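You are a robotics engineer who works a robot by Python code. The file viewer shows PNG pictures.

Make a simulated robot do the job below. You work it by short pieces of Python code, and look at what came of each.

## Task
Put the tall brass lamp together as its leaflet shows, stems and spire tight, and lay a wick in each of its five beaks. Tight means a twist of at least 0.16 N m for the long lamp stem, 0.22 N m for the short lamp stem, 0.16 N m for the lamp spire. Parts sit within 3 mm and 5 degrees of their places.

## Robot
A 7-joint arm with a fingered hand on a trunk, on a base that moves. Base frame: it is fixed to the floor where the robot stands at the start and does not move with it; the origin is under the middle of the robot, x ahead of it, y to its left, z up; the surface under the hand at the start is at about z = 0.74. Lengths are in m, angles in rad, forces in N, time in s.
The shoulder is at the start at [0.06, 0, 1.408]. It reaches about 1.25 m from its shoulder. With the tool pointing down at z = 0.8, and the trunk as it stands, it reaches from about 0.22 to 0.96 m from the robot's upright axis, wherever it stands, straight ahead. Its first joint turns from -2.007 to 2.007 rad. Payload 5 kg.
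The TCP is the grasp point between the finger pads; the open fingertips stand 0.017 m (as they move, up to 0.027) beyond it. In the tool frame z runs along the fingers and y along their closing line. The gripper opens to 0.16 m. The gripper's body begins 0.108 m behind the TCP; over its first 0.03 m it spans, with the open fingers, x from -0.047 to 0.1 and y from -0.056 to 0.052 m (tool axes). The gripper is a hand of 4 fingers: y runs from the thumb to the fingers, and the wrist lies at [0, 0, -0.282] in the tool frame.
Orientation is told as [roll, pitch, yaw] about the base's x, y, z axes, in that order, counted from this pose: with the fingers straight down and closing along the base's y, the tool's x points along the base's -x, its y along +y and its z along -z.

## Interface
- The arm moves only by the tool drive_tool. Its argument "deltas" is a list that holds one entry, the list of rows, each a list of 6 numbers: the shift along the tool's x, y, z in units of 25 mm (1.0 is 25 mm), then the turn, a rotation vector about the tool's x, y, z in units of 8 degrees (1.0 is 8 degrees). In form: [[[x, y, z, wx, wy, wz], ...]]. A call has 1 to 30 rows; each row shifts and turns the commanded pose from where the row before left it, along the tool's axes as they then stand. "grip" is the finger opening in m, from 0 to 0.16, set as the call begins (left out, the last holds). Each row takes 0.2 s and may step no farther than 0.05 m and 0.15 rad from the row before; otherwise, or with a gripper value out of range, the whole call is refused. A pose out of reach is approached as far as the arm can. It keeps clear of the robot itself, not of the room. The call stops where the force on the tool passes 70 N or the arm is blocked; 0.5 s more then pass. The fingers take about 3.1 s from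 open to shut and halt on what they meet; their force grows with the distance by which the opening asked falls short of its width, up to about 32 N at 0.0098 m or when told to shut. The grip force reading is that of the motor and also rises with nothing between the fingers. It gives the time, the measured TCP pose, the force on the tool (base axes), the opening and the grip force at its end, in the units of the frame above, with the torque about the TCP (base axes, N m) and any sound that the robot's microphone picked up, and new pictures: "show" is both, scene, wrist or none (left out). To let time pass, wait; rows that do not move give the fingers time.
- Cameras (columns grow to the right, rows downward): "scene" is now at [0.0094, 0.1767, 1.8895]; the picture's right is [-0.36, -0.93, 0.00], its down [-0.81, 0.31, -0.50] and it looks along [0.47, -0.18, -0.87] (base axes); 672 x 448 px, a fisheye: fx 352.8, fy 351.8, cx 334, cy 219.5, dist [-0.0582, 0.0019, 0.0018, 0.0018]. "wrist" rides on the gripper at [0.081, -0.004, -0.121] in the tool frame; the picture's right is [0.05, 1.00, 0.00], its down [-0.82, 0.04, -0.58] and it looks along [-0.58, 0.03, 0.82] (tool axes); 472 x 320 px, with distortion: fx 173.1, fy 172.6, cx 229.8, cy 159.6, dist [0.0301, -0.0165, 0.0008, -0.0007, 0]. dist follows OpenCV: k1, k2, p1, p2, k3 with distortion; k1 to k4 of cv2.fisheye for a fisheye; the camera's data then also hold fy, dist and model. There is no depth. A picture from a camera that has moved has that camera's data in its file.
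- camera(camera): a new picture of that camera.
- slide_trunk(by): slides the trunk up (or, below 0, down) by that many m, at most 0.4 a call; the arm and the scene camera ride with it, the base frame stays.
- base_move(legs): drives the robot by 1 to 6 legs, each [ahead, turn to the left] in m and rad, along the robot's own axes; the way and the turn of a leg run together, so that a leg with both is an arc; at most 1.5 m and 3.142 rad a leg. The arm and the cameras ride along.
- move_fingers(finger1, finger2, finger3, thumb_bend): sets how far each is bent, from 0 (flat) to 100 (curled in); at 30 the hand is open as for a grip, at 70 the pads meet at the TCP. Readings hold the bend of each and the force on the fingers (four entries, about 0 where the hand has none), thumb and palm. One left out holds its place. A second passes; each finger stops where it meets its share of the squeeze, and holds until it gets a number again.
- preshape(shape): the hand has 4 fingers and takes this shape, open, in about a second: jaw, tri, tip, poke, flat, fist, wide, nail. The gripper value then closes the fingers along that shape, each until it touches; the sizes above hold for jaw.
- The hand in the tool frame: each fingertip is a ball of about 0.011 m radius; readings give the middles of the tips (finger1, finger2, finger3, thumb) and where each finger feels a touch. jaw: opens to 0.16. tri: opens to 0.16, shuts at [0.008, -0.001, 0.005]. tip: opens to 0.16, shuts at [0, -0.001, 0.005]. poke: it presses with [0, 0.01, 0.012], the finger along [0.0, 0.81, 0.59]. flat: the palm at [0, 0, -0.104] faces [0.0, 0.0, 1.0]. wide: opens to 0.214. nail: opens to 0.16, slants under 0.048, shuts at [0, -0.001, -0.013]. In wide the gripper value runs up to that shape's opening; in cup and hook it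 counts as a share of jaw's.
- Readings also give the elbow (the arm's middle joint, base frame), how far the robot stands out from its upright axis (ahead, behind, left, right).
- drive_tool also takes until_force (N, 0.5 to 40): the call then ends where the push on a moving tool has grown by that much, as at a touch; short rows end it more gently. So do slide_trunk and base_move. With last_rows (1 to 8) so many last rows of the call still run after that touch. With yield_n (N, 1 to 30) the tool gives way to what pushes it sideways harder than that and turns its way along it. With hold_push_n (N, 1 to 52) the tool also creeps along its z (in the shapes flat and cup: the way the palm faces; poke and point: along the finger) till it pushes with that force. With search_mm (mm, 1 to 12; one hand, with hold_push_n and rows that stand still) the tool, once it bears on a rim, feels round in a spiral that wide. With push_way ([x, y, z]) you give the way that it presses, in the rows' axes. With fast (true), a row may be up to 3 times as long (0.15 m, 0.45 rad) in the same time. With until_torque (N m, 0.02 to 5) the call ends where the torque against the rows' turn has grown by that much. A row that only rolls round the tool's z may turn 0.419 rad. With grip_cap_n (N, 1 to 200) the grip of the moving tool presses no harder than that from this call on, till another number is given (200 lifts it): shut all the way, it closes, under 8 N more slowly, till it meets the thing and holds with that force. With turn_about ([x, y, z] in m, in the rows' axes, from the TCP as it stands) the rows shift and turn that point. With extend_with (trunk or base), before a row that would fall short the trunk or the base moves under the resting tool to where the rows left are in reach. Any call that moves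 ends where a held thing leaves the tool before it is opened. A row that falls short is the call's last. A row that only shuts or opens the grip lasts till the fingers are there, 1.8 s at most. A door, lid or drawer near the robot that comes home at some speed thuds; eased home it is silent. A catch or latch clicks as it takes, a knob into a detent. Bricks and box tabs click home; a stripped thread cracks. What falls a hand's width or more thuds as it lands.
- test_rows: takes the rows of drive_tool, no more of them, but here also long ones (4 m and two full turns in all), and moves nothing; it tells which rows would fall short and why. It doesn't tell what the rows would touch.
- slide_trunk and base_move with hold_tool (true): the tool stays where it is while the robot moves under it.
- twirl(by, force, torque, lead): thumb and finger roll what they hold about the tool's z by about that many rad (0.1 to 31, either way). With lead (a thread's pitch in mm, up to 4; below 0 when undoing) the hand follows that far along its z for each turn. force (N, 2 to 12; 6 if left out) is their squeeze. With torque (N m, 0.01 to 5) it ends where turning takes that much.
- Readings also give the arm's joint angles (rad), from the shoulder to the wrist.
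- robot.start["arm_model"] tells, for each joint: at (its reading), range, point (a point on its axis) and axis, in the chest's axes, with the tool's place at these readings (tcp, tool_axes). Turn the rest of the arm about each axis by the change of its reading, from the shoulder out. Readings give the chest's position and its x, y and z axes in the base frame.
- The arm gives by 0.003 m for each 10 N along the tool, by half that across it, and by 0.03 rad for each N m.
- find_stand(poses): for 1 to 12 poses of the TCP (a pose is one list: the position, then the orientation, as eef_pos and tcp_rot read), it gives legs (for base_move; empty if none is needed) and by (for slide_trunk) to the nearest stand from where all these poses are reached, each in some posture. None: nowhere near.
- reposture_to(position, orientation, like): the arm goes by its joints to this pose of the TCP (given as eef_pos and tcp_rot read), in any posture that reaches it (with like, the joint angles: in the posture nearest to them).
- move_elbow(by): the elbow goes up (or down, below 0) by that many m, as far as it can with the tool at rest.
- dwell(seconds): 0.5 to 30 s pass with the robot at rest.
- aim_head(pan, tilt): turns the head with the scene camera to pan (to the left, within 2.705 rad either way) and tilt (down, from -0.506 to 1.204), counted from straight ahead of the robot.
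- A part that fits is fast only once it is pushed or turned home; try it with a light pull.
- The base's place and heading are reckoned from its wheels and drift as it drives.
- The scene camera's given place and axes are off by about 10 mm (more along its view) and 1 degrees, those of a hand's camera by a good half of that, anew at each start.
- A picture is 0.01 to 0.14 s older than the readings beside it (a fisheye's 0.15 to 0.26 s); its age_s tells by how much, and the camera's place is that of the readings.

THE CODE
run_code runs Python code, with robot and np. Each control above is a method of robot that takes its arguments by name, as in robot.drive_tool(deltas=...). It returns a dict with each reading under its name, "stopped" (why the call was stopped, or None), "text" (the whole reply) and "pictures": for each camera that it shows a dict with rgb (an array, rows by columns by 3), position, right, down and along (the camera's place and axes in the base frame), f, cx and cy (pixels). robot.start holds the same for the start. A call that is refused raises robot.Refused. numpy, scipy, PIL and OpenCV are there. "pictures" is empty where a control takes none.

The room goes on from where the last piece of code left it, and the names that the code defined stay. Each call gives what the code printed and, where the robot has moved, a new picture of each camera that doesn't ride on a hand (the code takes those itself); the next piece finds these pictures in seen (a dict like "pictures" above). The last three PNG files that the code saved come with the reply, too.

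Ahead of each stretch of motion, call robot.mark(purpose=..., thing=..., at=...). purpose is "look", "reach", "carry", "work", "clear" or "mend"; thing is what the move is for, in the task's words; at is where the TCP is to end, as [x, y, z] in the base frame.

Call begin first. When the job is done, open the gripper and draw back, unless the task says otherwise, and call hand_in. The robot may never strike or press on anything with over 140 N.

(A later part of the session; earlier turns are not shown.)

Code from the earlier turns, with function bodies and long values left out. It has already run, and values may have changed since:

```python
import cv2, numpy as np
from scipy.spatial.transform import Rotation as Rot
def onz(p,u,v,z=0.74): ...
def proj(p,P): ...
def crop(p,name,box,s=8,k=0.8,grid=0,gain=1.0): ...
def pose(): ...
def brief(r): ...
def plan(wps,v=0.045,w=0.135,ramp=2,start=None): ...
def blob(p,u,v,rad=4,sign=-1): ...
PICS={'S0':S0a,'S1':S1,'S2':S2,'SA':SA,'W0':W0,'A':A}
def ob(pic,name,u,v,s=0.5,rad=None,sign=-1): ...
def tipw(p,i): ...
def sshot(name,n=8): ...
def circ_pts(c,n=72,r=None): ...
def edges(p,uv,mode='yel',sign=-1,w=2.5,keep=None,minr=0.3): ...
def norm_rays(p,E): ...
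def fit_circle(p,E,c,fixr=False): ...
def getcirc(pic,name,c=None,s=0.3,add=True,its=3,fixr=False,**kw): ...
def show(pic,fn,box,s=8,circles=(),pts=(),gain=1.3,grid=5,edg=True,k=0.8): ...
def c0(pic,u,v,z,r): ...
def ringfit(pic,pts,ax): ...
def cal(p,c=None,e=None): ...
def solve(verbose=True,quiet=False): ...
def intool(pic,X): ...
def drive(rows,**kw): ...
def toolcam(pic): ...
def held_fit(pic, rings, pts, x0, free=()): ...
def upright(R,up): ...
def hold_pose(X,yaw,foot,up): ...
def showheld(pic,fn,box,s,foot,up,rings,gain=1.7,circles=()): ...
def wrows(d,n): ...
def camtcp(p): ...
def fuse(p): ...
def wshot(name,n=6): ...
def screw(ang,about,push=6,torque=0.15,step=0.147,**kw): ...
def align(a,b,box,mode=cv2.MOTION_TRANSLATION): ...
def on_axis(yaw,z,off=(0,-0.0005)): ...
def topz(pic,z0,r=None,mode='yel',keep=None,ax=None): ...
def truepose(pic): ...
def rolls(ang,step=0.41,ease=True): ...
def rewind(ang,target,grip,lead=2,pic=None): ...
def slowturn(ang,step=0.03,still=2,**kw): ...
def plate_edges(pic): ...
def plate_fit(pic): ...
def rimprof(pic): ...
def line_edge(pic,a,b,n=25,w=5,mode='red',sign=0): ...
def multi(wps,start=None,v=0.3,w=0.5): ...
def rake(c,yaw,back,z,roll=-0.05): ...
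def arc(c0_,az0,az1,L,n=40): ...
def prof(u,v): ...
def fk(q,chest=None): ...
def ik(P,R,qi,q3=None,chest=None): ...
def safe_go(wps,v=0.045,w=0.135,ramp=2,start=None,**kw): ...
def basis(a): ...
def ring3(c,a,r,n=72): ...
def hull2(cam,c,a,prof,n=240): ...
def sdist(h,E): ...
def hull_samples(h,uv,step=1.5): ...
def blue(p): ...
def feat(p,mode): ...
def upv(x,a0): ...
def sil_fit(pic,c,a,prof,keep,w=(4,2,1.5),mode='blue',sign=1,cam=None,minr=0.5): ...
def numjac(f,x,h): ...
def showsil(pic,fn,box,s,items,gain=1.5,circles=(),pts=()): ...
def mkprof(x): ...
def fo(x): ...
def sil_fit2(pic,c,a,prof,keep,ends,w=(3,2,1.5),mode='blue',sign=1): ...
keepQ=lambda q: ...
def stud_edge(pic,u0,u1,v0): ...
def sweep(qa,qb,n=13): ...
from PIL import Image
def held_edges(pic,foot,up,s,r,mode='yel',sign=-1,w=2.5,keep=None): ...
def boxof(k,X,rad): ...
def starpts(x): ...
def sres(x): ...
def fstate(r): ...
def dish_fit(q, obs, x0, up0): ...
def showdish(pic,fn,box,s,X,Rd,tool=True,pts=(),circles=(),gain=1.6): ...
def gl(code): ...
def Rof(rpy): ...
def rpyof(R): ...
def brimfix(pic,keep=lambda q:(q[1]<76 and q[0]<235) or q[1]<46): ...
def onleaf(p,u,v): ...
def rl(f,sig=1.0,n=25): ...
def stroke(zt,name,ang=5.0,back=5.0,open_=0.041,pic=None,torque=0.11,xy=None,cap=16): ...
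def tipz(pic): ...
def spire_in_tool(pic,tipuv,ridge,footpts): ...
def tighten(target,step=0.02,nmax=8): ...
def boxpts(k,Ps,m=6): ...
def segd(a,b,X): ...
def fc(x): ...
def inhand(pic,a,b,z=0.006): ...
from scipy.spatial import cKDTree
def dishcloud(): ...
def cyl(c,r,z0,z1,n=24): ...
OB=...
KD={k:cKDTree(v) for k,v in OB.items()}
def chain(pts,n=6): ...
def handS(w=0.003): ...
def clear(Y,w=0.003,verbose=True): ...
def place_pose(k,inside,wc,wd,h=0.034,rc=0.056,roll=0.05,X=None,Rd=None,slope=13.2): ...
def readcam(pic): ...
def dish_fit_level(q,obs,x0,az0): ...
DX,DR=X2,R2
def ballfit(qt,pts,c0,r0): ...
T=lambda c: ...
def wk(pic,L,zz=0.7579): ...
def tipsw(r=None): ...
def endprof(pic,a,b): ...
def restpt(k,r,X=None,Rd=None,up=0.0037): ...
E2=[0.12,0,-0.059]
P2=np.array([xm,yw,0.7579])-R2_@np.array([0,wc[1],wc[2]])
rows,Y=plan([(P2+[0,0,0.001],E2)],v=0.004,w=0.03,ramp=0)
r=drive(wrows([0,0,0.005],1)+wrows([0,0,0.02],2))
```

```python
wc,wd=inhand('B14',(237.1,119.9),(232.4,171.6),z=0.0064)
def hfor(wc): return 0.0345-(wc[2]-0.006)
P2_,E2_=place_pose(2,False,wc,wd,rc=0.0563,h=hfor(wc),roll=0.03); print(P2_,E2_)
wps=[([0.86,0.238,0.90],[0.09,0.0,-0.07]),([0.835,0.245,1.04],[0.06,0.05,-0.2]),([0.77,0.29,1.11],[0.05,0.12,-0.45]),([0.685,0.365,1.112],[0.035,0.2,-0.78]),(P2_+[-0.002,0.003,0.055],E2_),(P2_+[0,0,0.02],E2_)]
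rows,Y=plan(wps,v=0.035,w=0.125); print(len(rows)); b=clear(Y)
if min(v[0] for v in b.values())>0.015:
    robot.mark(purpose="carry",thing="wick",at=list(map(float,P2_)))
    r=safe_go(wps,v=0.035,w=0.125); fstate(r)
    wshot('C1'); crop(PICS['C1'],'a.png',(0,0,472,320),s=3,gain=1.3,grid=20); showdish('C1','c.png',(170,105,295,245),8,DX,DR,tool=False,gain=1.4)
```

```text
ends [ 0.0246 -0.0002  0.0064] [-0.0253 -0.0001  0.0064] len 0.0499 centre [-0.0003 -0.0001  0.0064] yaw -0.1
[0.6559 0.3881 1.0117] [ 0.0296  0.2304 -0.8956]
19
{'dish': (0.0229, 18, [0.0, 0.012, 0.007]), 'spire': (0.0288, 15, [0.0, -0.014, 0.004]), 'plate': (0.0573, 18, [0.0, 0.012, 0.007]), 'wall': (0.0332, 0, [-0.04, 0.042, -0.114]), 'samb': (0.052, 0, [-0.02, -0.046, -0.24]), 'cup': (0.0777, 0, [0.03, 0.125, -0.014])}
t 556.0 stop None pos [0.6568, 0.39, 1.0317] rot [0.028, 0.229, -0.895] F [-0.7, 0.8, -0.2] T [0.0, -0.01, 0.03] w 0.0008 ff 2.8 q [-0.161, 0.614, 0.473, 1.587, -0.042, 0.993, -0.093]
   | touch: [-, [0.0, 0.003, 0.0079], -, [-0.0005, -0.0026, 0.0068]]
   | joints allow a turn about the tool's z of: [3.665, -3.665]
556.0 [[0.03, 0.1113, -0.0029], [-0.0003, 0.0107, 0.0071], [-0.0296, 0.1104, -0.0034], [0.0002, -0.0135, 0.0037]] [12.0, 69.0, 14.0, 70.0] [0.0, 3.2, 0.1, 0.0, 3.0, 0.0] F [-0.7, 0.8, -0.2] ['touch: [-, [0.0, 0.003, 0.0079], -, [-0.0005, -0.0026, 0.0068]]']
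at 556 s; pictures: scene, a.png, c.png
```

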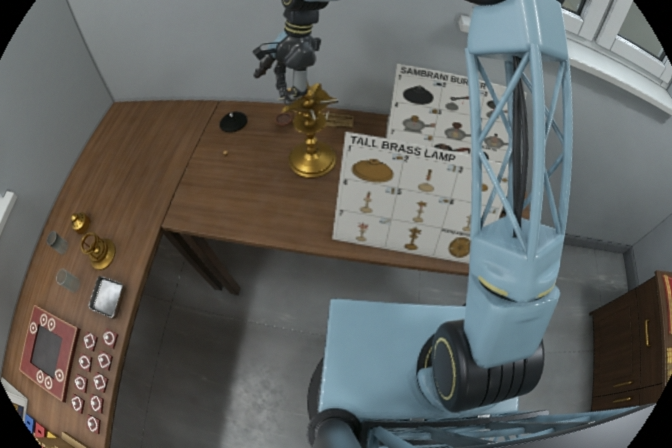

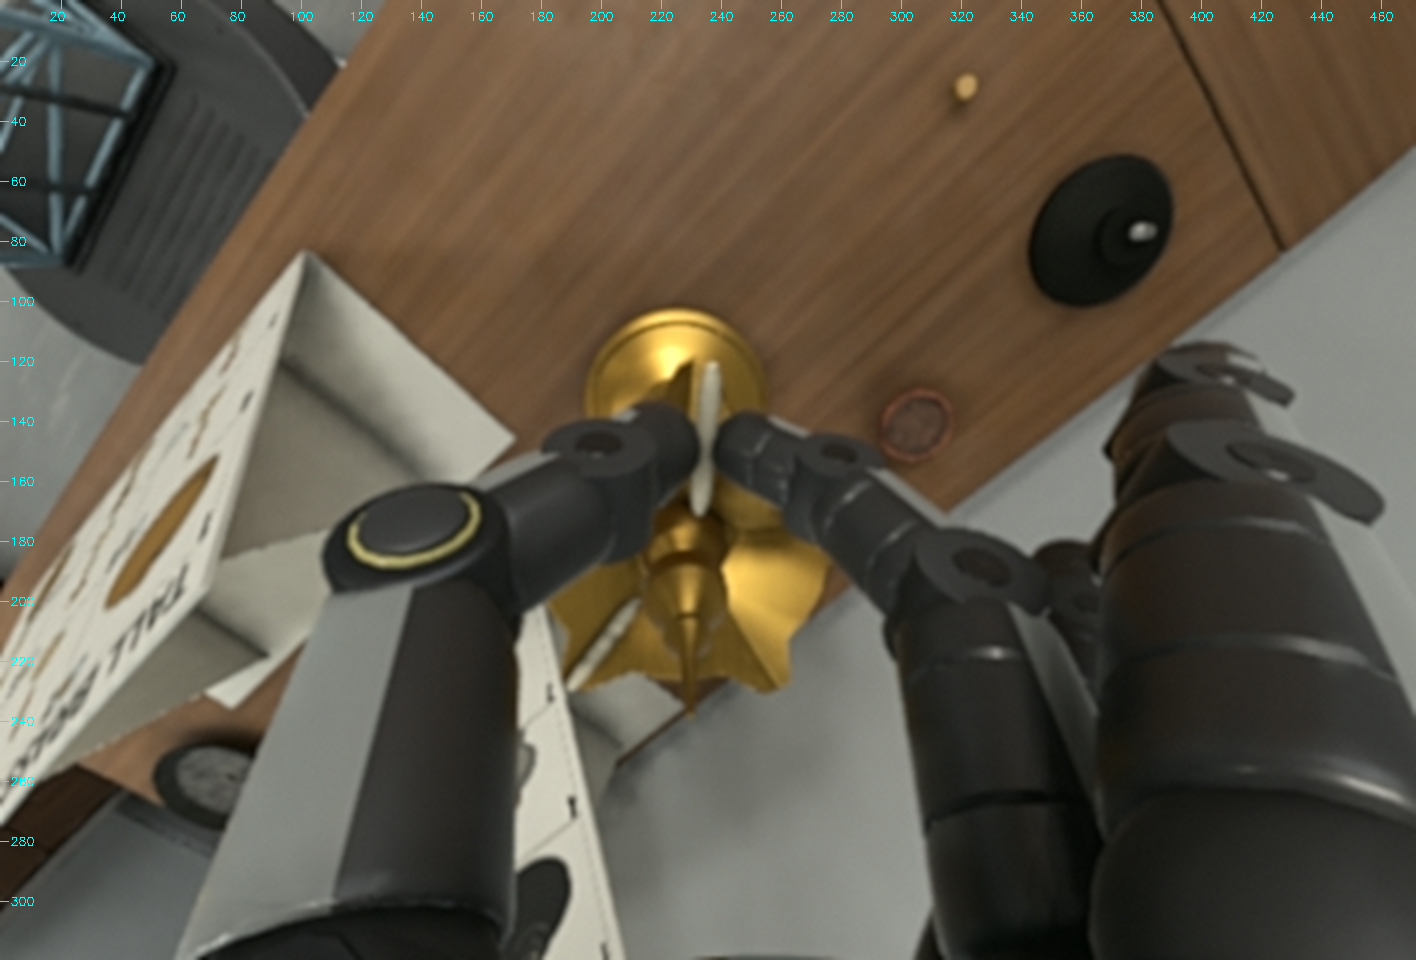

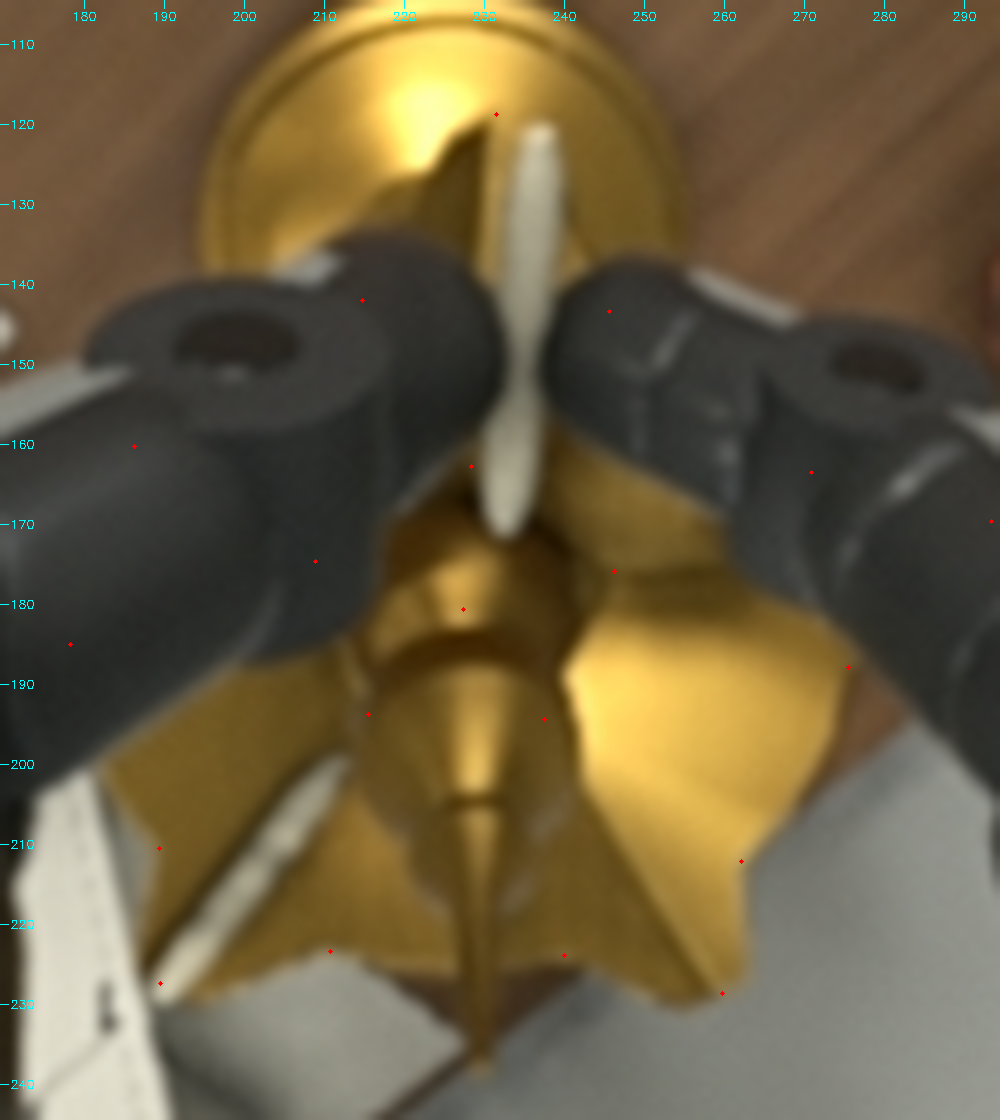

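```python
XC,RC=dish_fit_level(readcam('C1'),{'t':[(230.7,119.2),(259.4,228.8)],'n':[(188.8,210.5),(210.8,223.3),(240.3,224.5),(262.3,212.2),(275.7,187.7)],'f':[(246,175.8)]},DX,np.radians(-15.2))
def radial(pic,k,uv,X,Rd):
    q=readcam(pic); rs=np.linspace(0.015,0.095,801); pr=proj(q,[restpt(k,r,X,Rd) for r in rs])
    for e in uv: d=np.linalg.norm(pr-e,axis=1); print('beak',k,'r',rs[d.argmin()].round(4),'off px',d.min().round(1))
radial('C1',4,[(212.5,199.3),(188.7,229.7)],XC,RC)
wc,wd=inhand('C1',(237.2,119.6),(232.5,171.8),z=0.0064)
XC[2]=0.5*(XC[2]+0.9712)
P2_,E2_=place_pose(2,False,wc,wd,rc=0.0565,h=hfor(wc),roll=0.03,X=XC,Rd=DR); print(P2_,E2_)
robot.mark(purpose="carry",thing="wick",at=list(map(float,P2_)))
rows,Y=plan([(P2_,E2_)],v=0.006,w=0.05,ramp=1); print(len(rows))
r=drive(rows,until_force=2.0); fstate(r)
wshot('C2'); showdish('C2','a.png',(170,100,300,255),7,XC,DR,tool=False,gain=1.4)
```

```text
level fit [0.6902 0.3448 0.9715] -15.0 rms 0.29
beak 4 r 0.0294 off px 0.1
beak 4 r 0.0769 off px 0.3
ends [ 0.0248 -0.0001  0.0064] [-0.0255  0.      0.0064] len 0.0503 centre [-0.0003 -0.0001  0.0064] yaw -0.1
[0.6554 0.3879 1.0118] [ 0.0294  0.2305 -0.8967]
5
t 557.4 stop None pos [0.6551, 0.3864, 1.0124] rot [0.028, 0.229, -0.893] F [0.5, 0.0, 1.4] T [-0.03, 0.02, 0.0] w 0.0008 ff 3.8 q [-0.159, 0.627, 0.468, 1.611, -0.047, 0.958, -0.099]
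   | touch: [-, [-0.0001, 0.0037, 0.0075], -, [-0.0012, -0.0056, 0.0093]]
   | joints allow a turn about the tool's z of: [3.84, -3.665]
557.4 [[0.03, 0.1113, -0.0029], [-0.0003, 0.0107, 0.0071], [-0.0296, 0.1104, -0.0034], [0.0002, -0.0135, 0.0037]] [12.0, 69.0, 14.0, 70.0] [0.0, 3.2, 0.0, 0.1, 4.0, 0.0] F [0.5, 0.0, 1.4] ['touch: [-, [-0.0001, 0.0037, 0.0075], -, [-0.0012, -0.0056, 0.0093]]']
at 559 s; pictures: scene, a.png
```

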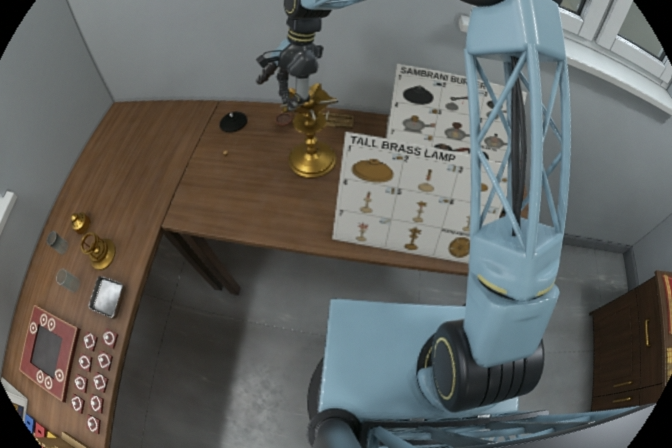

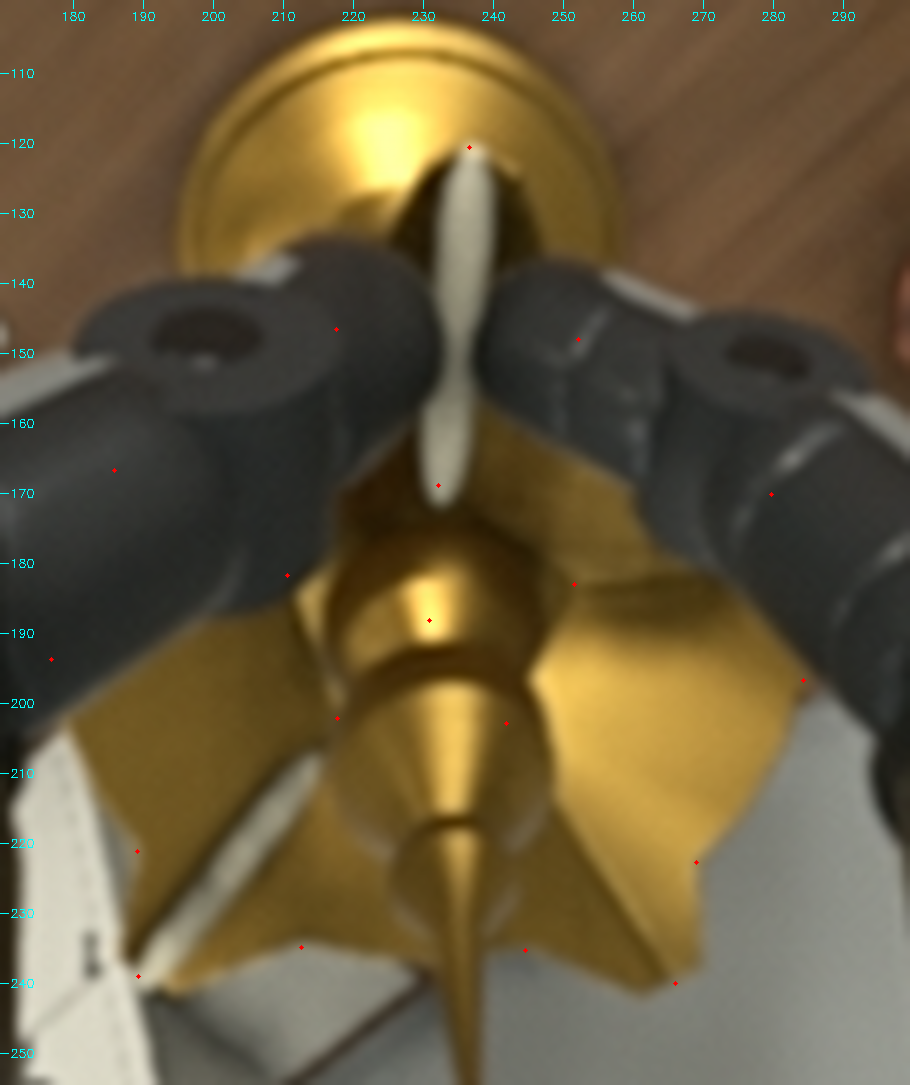

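```python
XC,RC=dish_fit_level(readcam('C2'),{'t':[(236.3,120.6),(265.5,239.8)],'n':[(188.8,220.8),(212.6,234.2),(244.7,235.2),(269,222.5),(284,196.7)],'f':[(251.3,183)]},DX,np.radians(-15.2))
def wickpos(k,X,Rd,wc):
    P,R=pose(); v=(Rd@Rot.from_euler('z',k*72,degrees=True).as_matrix()).T@(P+R@wc-X); print('wick r,side,h',v.round(4)); return v
v=wickpos(2,XC,DR,wc)
Rk=DR@Rot.from_euler('z',2*72,degrees=True).as_matrix()
d=Rk@np.array([0.057-v[0],-v[1],0.001]); print(d)
r=drive(wrows(d,1)); fstate(r); wickpos(2,XC,DR,wc)
robot.mark(purpose="clear",thing="wick",at=list(map(float,pose()[0])))
r=drive([[0]*6]*3,grip=0.010); fstate(r)
wshot('C3'); showdish('C3','a.png',(170,100,300,255),7,XC,DR,tool=False,gain=1.4); crop(PICS['C3'],'b.png',(195,105,275,190),s=12,gain=1.5,grid=5);
```

```text
level fit [0.6901 0.3447 0.9709] -15.3 rms 0.18
wick r,side,h [0.0556 0.0011 0.0352]
[-0.0001  0.0018  0.001 ]
t 560.9 stop None pos [0.6553, 0.3874, 1.0132] rot [0.03, 0.229, -0.893] F [-0.1, 0.9, -0.1] T [-0.02, 0.02, -0.01] w 0.0016 ff 2.9 q [-0.161, 0.627, 0.468, 1.607, -0.047, 0.96, -0.098]
   | touch: [-, [-0.0001, 0.0033, 0.0063], -, [0.0, -0.0027, 0.006]]
   | joints allow a turn about the tool's z of: [3.84, -3.665]
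560.9 [[0.03, 0.1113, -0.0029], [-0.0001, 0.0111, 0.0057], [-0.0301, 0.1119, -0.0056], [0.0002, -0.0135, 0.0037]] [12.0, 70.0, 14.0, 70.0] [0.0, 3.7, 0.1, 0.0, 3.6, 0.0] F [-0.1, 0.9, -0.1] ['touch: [-, [-0.0001, 0.0033, 0.0063], -, [0.0, -0.0027, 0.006]]']
wick r,side,h [0.0562 0.0003 0.036 ]
t 562.5 stop None pos [0.6553, 0.3872, 1.0131] rot [0.03, 0.229, -0.893] F [0.1, 0.6, -0.5] T [-0.03, -0.01, -0.03] w 0.0088 ff 0.2 q [-0.161, 0.627, 0.468, 1.607, -0.047, 0.96, -0.098]
   | mean force: [0.14, 0.06, -0.01]
   | joints allow a turn about the tool's z of: [3.84, -3.665]
562.5 [[0.0309, 0.1246, -0.0132], [0.0003, 0.0163, 0.0071], [-0.0303, 0.1225, -0.0137], [0.0004, -0.0185, 0.005]] [1.0, 67.0, 3.0, 68.0] [0.0, 0.0, 0.1, 0.0, 0.1, 0.1] F [0.1, 0.6, -0.5] ['mean force: [0.14, 0.06, -0.01]']
at 563 s; pictures: scene, a.png, b.png
```

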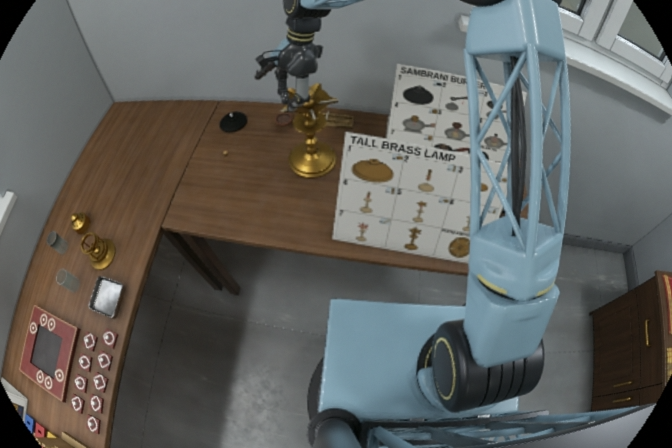

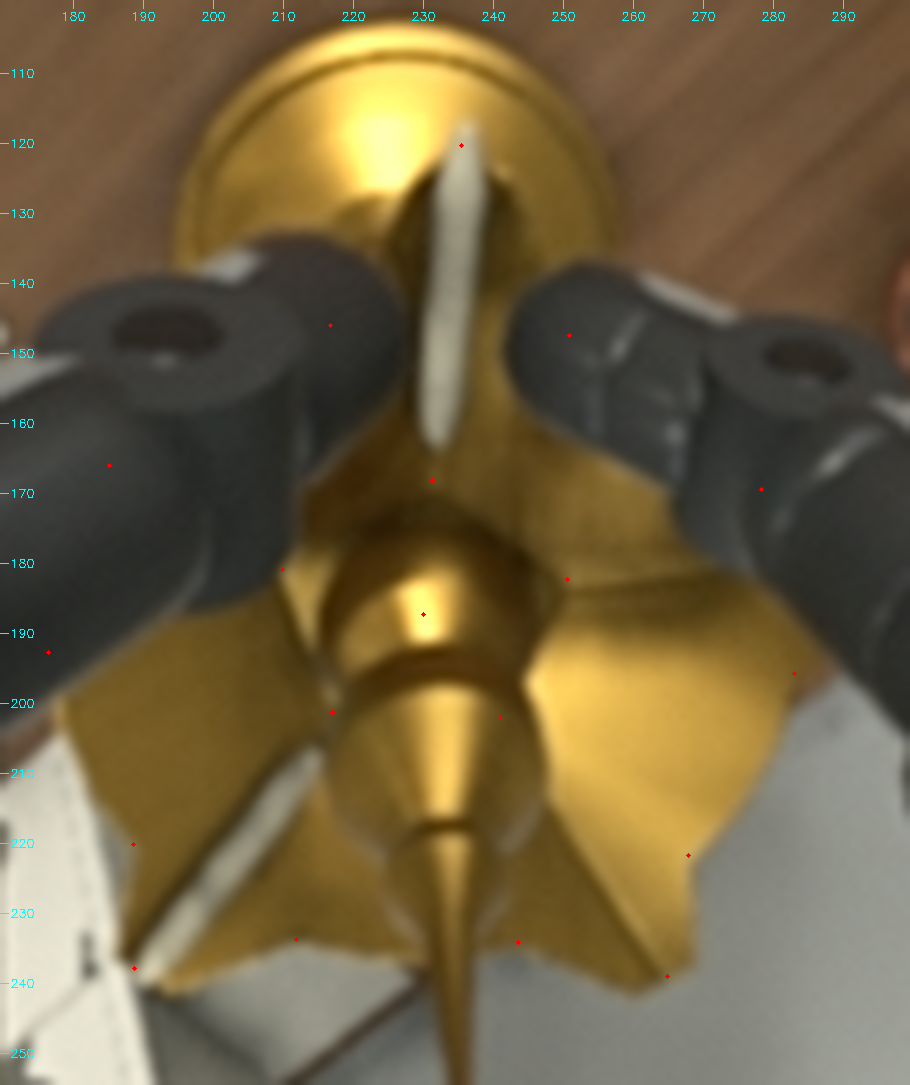

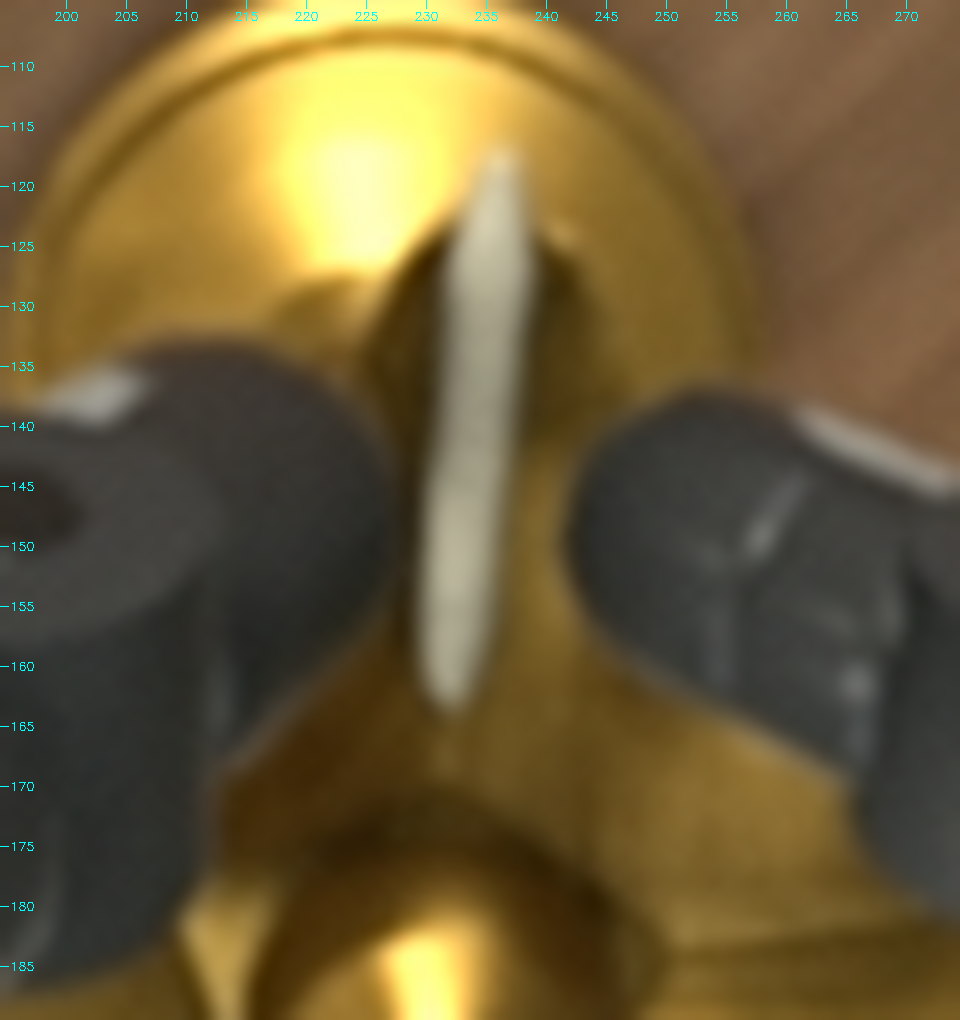

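```python
P,R=pose(); E=rpyof(R)
OB['wicks']=np.array([restpt(k,r,up=0.007) for k in range(5) for r in np.linspace(0.03,0.083,20)]); KD['wicks']=cKDTree(OB['wicks'])
EG=[0.06,0.0,-0.058]; RG=Rof(EG)
PH=np.array([0.8690,0.3178,0.785])
wps=[(P+[-0.001,0.003,0.035],E),([0.70,0.415,1.085],[0.04,0.18,-0.65]),([0.79,0.425,1.07],[0.05,0.08,-0.3]),([0.86,0.41,0.99],[0.06,0.0,-0.07]),([0.87,0.395,0.87],EG),([0.87,0.345,0.808],EG),(PH,EG)]
rows,Y=plan(wps,v=0.04,w=0.135); print(len(rows)); b=clear(Y[1:],w=0.011)
if min(v[0] for v in b.values())>0.012:
    robot.mark(purpose="reach",thing="wick",at=[0.869,0.318,0.768])
    r=safe_go(wps,v=0.04,w=0.135); fstate(r); tipsw()
    wshot('D1'); crop(PICS['D1'],'c.png',(180,80,340,200),s=8,gain=1.5,grid=10); crop(PICS['D1'],'a.png',(0,0,472,320),s=3,gain=1.3,grid=20)
```

```text
16
{'dish': (0.0068, 12, [0.092, -0.03, -0.15]), 'spire': (0.0259, 2, [0.0, -0.038, -0.005]), 'plate': (0.0297, 14, [0.092, 0.022, -0.118]), 'wicks': (0.0106, 12, [0.092, -0.03, -0.15]), 'wall': (0.028, 11, [-0.04, 0.042, -0.114]), 'cup': (0.0182, 14, [0.03, 0.11, -0.003])}
at 563 s; pictures: none, as the robot has not moved
```

```python
wps=[(P+[-0.001,0.003,0.035],E),([0.70,0.415,1.085],[0.04,0.18,-0.65]),([0.79,0.425,1.07],[0.05,0.08,-0.3]),([0.862,0.412,0.99],[0.06,0.0,-0.07]),([0.875,0.405,0.86],EG),([0.875,0.37,0.803],EG),(PH,EG)]
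rows,Y=plan(wps,v=0.04,w=0.135); print(len(rows)); b=clear(Y[1:],w=0.011)
if min(v[0] for v in b.values())>0.012:
    robot.mark(purpose="reach",thing="wick",at=[0.869,0.318,0.768])
    r=safe_go(wps,v=0.04,w=0.135); fstate(r); tipsw()
    wshot('D1'); crop(PICS['D1'],'c.png',(180,80,340,200),s=8,gain=1.5,grid=10); crop(PICS['D1'],'a.png',(0,0,472,320),s=3,gain=1.3,grid=20)
```

```text
17
{'dish': (0.0197, 0, [0.0, 0.016, 0.007]), 'spire': (0.0258, 3, [0.0, -0.044, -0.012]), 'plate': (0.0299, 15, [0.092, 0.022, -0.118]), 'wicks': (0.0228, 0, [0.0, 0.016, 0.007]), 'wall': (0.023, 11, [-0.04, 0.042, -0.114]), 'cup': (0.0182, 15, [0.03, 0.11, -0.003])}
t 566.6 stop None pos [0.8693, 0.3177, 0.7835] rot [0.062, 0.0, -0.06] F [-0.3, -1.1, 0.2] T [0.04, -0.01, -0.03] w 0.0089 ff 0.1 q [-0.126, 1.164, 0.469, 1.101, -0.463, 0.949, -0.915]
   | joints allow a turn about the tool's z of: [4.538, -2.269]
566.6 [[0.0306, 0.1231, -0.0129], [0.0003, 0.0163, 0.0071], [-0.0304, 0.1244, -0.0142], [0.0004, -0.0185, 0.005]] [2.0, 67.0, 1.0, 68.0] [0.0, 0.0, 0.1, 0.0, 0.1, 0.1] F [-0.3, -1.1, 0.2] []
finger [0.87   0.3344 0.7774] thumb [0.8678 0.2996 0.7774]
at 567 s; pictures: scene, c.png, a.png
```

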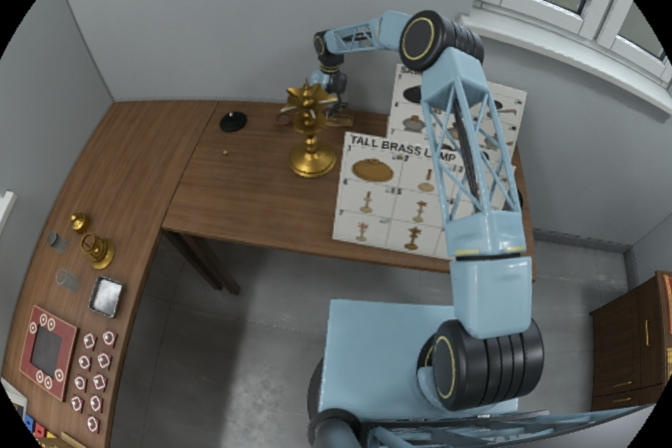

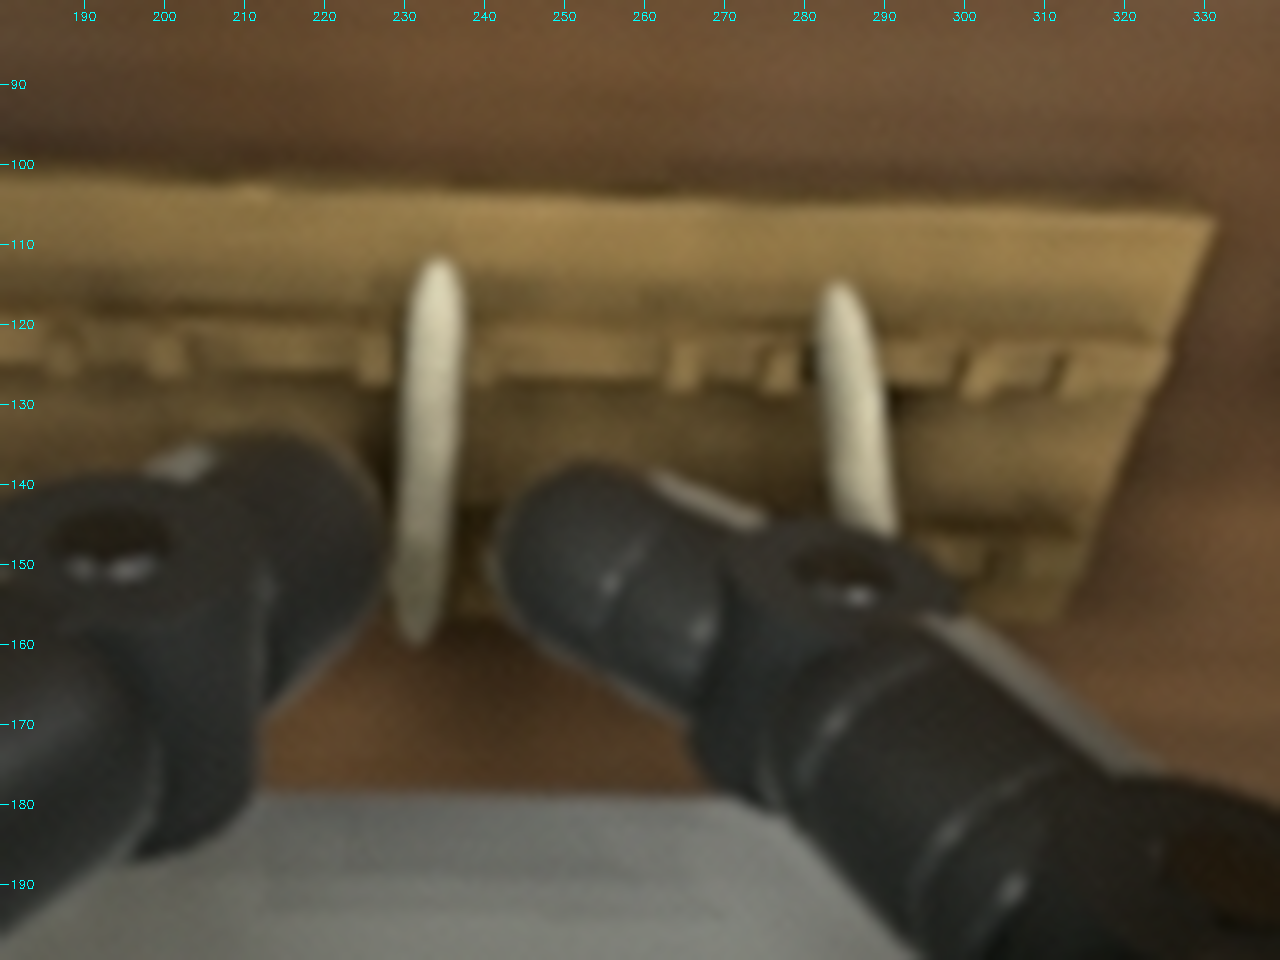

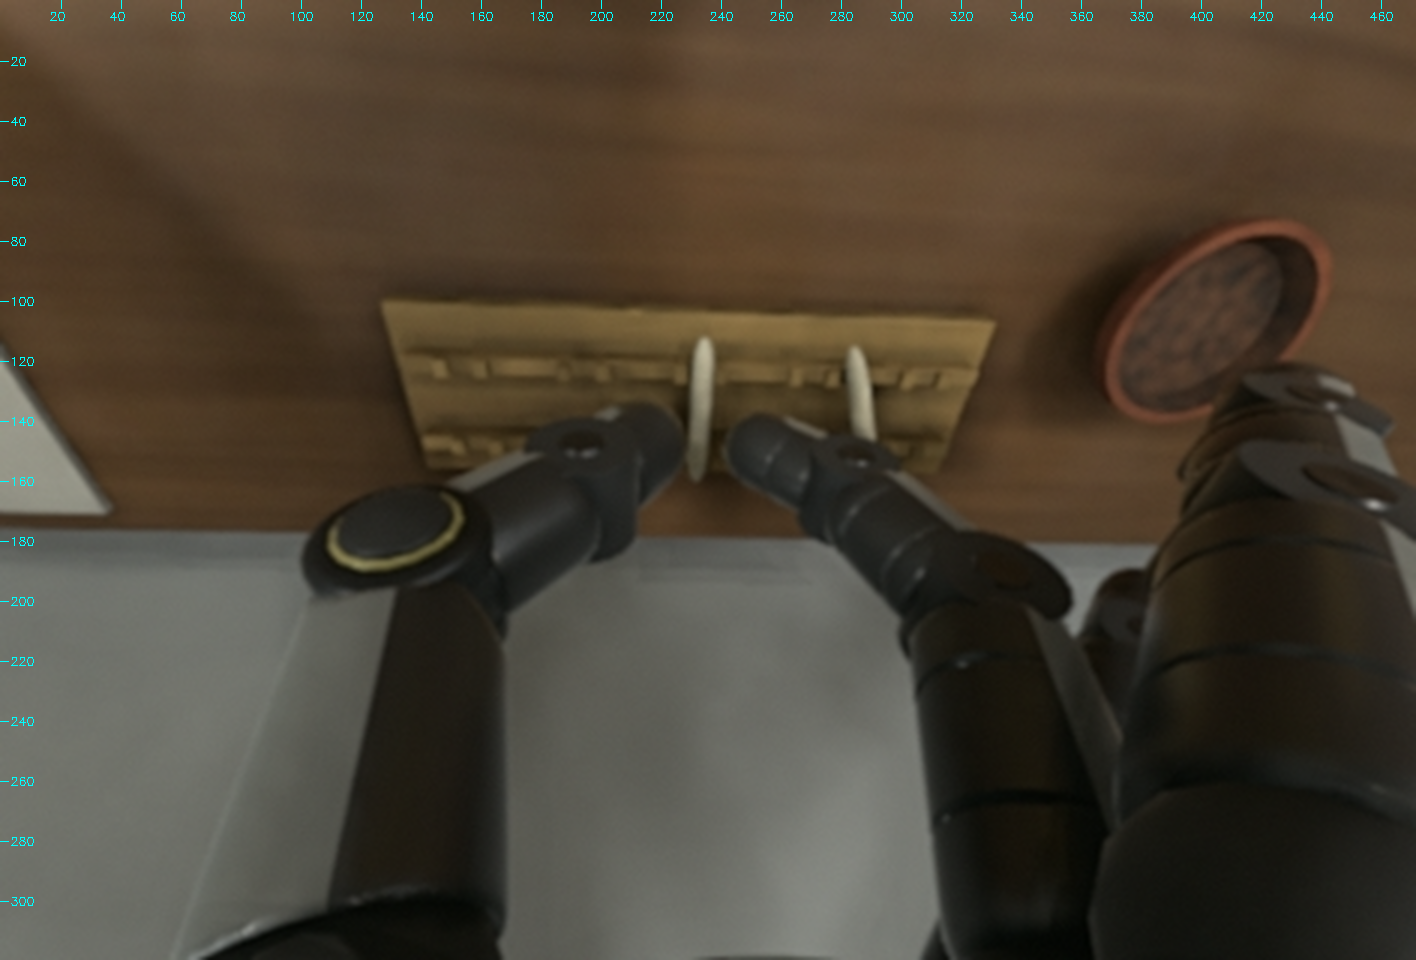

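```python
wk('D1',(('2',(234.5,111.5),(231.3,160.4)),('1',(284.4,114.5),(288,143))))
q=readcam('D1'); pg=onz(q,226.3,125.3,0.759); print(pg,onz(q,200.3,124,0.759))
A=onz(q,234.5,111.5,0.7579);B=onz(q,231.3,160.4,0.7579); c=(A+B)/2
xm=pg[0]+0.0135+0.061*(c[1]-pg[1]); print('mid',xm)
P,R=pose(); tgt=np.array([xm,c[1]-0.0003,0.7705]); print(tgt-P)
r=drive(wrows(tgt-P,4),until_force=2.5); tipsw()
r=drive([[0]*6]*3,hold_push_n=3.5); fstate(r); tipsw()
wshot('D2'); crop(PICS['D2'],'b.png',(190,90,300,190),s=8,gain=1.6,grid=10);
```

```text
2 [0.8448 0.3189 0.7579] [0.895  0.3167 0.7579] 0.0503 c [0.8697 0.3178 0.7579] -2.5
1 [0.8481 0.3619 0.7579] [0.8764 0.3707 0.7579] 0.0296 c [0.872  0.3693 0.7579] 17.4
[0.8565 0.3119 0.759 ] [0.8549 0.2896 0.759 ]
mid 0.8703873785852974
[ 0.0011 -0.0002 -0.013 ]
t 567.7 stop None pos [0.8695, 0.3199, 0.7703] rot [0.062, 0.002, -0.06] F [0.2, 0.2, 0.4] T [-0.01, 0.03, -0.02] w 0.0089 ff 0.1 q [-0.131, 1.183, 0.466, 1.091, -0.466, 0.939, -0.915]
   | joints allow a turn about the tool's z of: [4.538, -2.269]
finger [0.8702 0.3366 0.7642] thumb [0.868  0.3018 0.7642]
t 568.6 stop None pos [0.8694, 0.3192, 0.7685] rot [0.062, 0.0, -0.06] F [0.3, -0.5, 2.2] T [-0.04, 0.0, -0.01] w 0.0089 ff 0.0 q [-0.131, 1.187, 0.464, 1.089, -0.466, 0.937, -0.913]
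   | mean force: [-0.03, -0.16, 0.63]
   | touch: [-, -, -, [-0.0013, -0.0195, 0.0177]]
   | joints allow a turn about the tool's z of: [4.538, -2.269]
568.6 [[0.0306, 0.1231, -0.0129], [0.0003, 0.0163, 0.0071], [-0.0304, 0.1244, -0.0142], [-0.0002, -0.0176, 0.0038]] [2.0, 67.0, 1.0, 68.0] [0.0, 0.1, 0.1, 0.0, 2.6, 0.0] F [0.3, -0.5, 2.2] ['mean force: [-0.03, -0.16, 0.63]', 'touch: [-, -, -, [-0.0013, -0.0195, 0.0177]]']
finger [0.8701 0.3359 0.7624] thumb [0.8686 0.3019 0.7636]
at 569 s; pictures: scene, b.png
```

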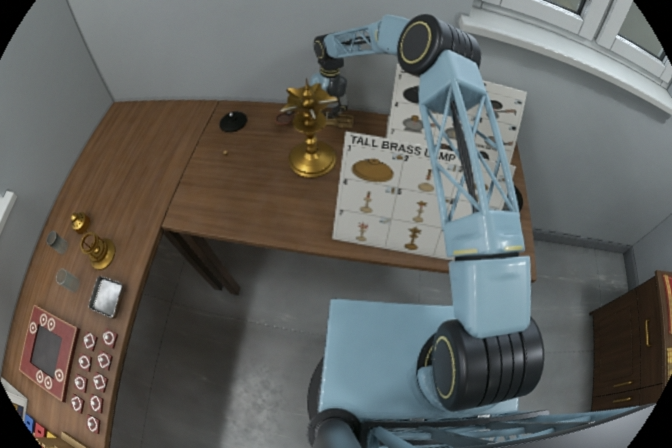

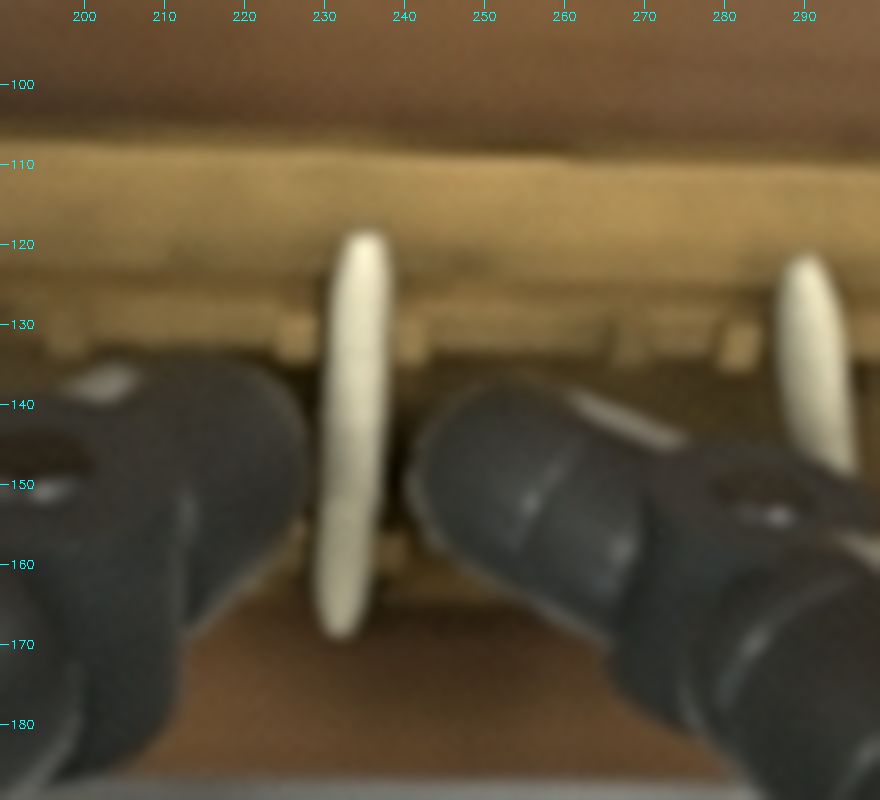

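```python
r=drive([[0]*6]*6,grip=0.0,grip_cap_n=3,hold_push_n=3); fstate(r); tipsw()
wshot('D3')
robot.mark(purpose="carry",thing="wick",at=[0.721,0.391,1.012])
r=drive(wrows([0,0,0.005],1)+wrows([0,0,0.012],2)); fstate(r); print(r['width'])
wshot('D4'); A=[crop(PICS[n],'c.png',(200,105,280,185),s=9,gain=1.7,grid=5) for n in('D3','D4')]; Image.fromarray(np.hstack(A)).save('c.png')
```

```text
t 570.4 stop None pos [0.8704, 0.3185, 0.7688] rot [0.06, -0.003, -0.059] F [0.0, -1.4, 3.7] T [-0.07, -0.01, 0.01] w 0.0017 ff 2.9 q [-0.133, 1.187, 0.463, 1.089, -0.466, 0.937, -0.913]
   | mean force: [-0.16, -0.94, 2.63]
   | touch: [-, [0.0, 0.0017, 0.0081], -, [-0.0004, -0.0086, 0.0131]]
   | joints allow a turn about the tool's z of: [4.538, -2.269]
570.4 [[0.0301, 0.1106, -0.0038], [-0.0001, 0.0107, 0.0062], [-0.0305, 0.1145, -0.0056], [0.0004, -0.0129, 0.0035]] [12.0, 70.0, 11.0, 69.0] [0.0, 2.8, 0.0, 0.1, 5.5, 0.0] F [0.0, -1.4, 3.7] ['mean force: [-0.16, -0.94, 2.63]', 'touch: [-, [0.0, 0.0017, 0.0081], -, [-0.0004, -0.0086, 0.0131]]']
finger [0.8712 0.3295 0.7633] thumb [0.8693 0.3059 0.7645]
t 571.5 stop None pos [0.8698, 0.3185, 0.7838] rot [0.06, 0.002, -0.058] F [-0.2, 0.0, -0.1] T [-0.02, 0.03, 0.01] w 0.0017 ff 3.2 q [-0.127, 1.166, 0.468, 1.096, -0.461, 0.951, -0.916]
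   | touch: [-, [-0.0004, 0.0021, 0.0087], -, [-0.0001, -0.0023, 0.0082]]
   | joints allow a turn about the tool's z of: [4.538, -2.269]
571.5 [[0.0301, 0.1106, -0.0038], [-0.0001, 0.0107, 0.0062], [-0.0294, 0.1114, -0.0037], [0.0004, -0.0129, 0.0035]] [12.0, 70.0, 14.0, 69.0] [0.0, 2.6, 0.0, 0.0, 2.7, 0.0] F [-0.2, 0.0, -0.1] ['touch: [-, [-0.0004, 0.0021, 0.0087], -, [-0.0001, -0.0023, 0.0082]]']
0.0017
at 571 s; pictures: scene, c.png
```

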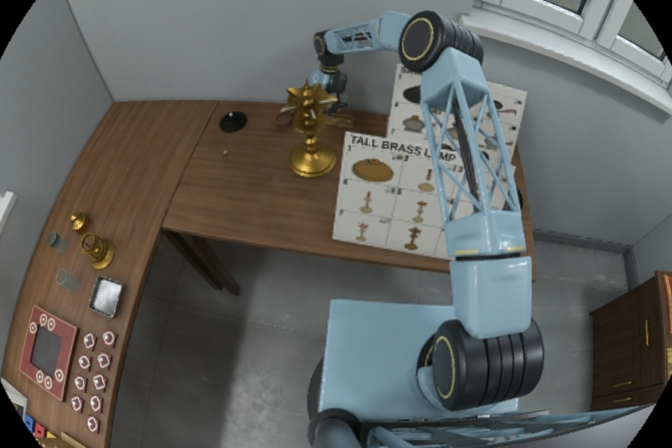

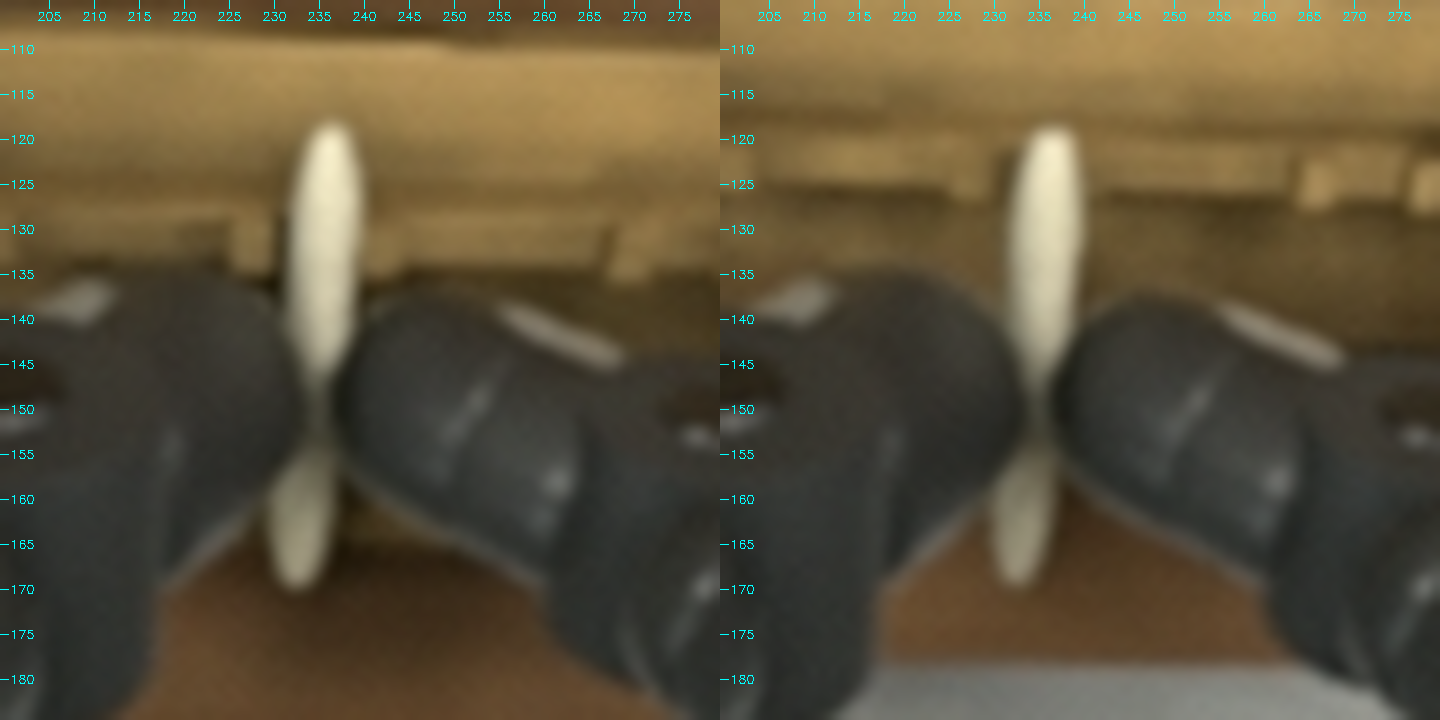

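```python
wc,wd=inhand('D4',(236.7,118.3),(232.3,169.9),z=0.0093)
P1_,E1_=place_pose(1,True,wc,wd,rc=0.058,h=hfor(wc),roll=0.03); print(P1_,E1_)
wps=[([0.875,0.37,0.803],[0.06,0,-0.058]),([0.874,0.405,0.86],[0.06,0,-0.03]),([0.85,0.42,0.99],[0.05,-0.06,0.22]),([0.785,0.425,1.062],[0.04,-0.16,0.65]),(P1_+[0.008,0.006,0.047],E1_),(P1_+[0,0,0.02],E1_)]
rows,Y=plan(wps,v=0.035,w=0.125); print(len(rows)); b=clear(Y)
if min(v[0] for v in b.values())>0.014:
    robot.mark(purpose="carry",thing="wick",at=list(map(float,P1_)))
    r=safe_go(wps,v=0.035,w=0.125); fstate(r)
    wshot('E1'); crop(PICS['E1'],'a.png',(0,0,472,320),s=3,gain=1.3,grid=20); showdish('E1','c.png',(130,0,340,180),6,DX,DR,tool=False,gain=1.3)
```

```text
ends [ 0.0247 -0.0004  0.0093] [-0.0256 -0.0002  0.0093] len 0.0503 centre [-0.0005 -0.0003  0.0093] yaw -0.3
[0.7208 0.3914 1.0118] [ 0.0312 -0.2302  0.9857]
17
{'dish': (0.0232, 16, [0.0, 0.012, 0.007]), 'spire': (0.0298, 16, [0.0, -0.014, 0.004]), 'plate': (0.0309, 0, [0.092, 0.022, -0.118]), 'wall': (0.0232, 2, [-0.04, 0.042, -0.114]), 'cup': (0.0169, 0, [0.03, 0.11, -0.003]), 'wicks': (0.0249, 16, [0.0, 0.012, 0.007])}
t 575.3 stop None pos [0.7192, 0.3916, 1.0319] rot [0.03, -0.23, 0.979] F [-0.2, 0.6, -0.1] T [0.02, 0.01, 0.0] w 0.0017 ff 2.9 q [0.051, 0.71, 0.812, 1.583, -0.499, 0.869, -1.684]
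   | touch: [-, [-0.0001, 0.0027, 0.0083], -, [-0.0004, -0.0035, 0.008]]
   | joints allow a turn about the tool's z of: [5.76, -1.745]
575.3 [[0.0298, 0.1108, -0.0029], [-0.0001, 0.0107, 0.0062], [-0.0294, 0.1114, -0.0037], [0.0004, -0.0129, 0.0035]] [12.0, 70.0, 14.0, 69.0] [0.1, 2.7, 0.1, 0.0, 2.6, 0.1] F [-0.2, 0.6, -0.1] ['touch: [-, [-0.0001, 0.0027, 0.0083], -, [-0.0004, -0.0035, 0.008]]']
at 575 s; pictures: scene, a.png, c.png
```

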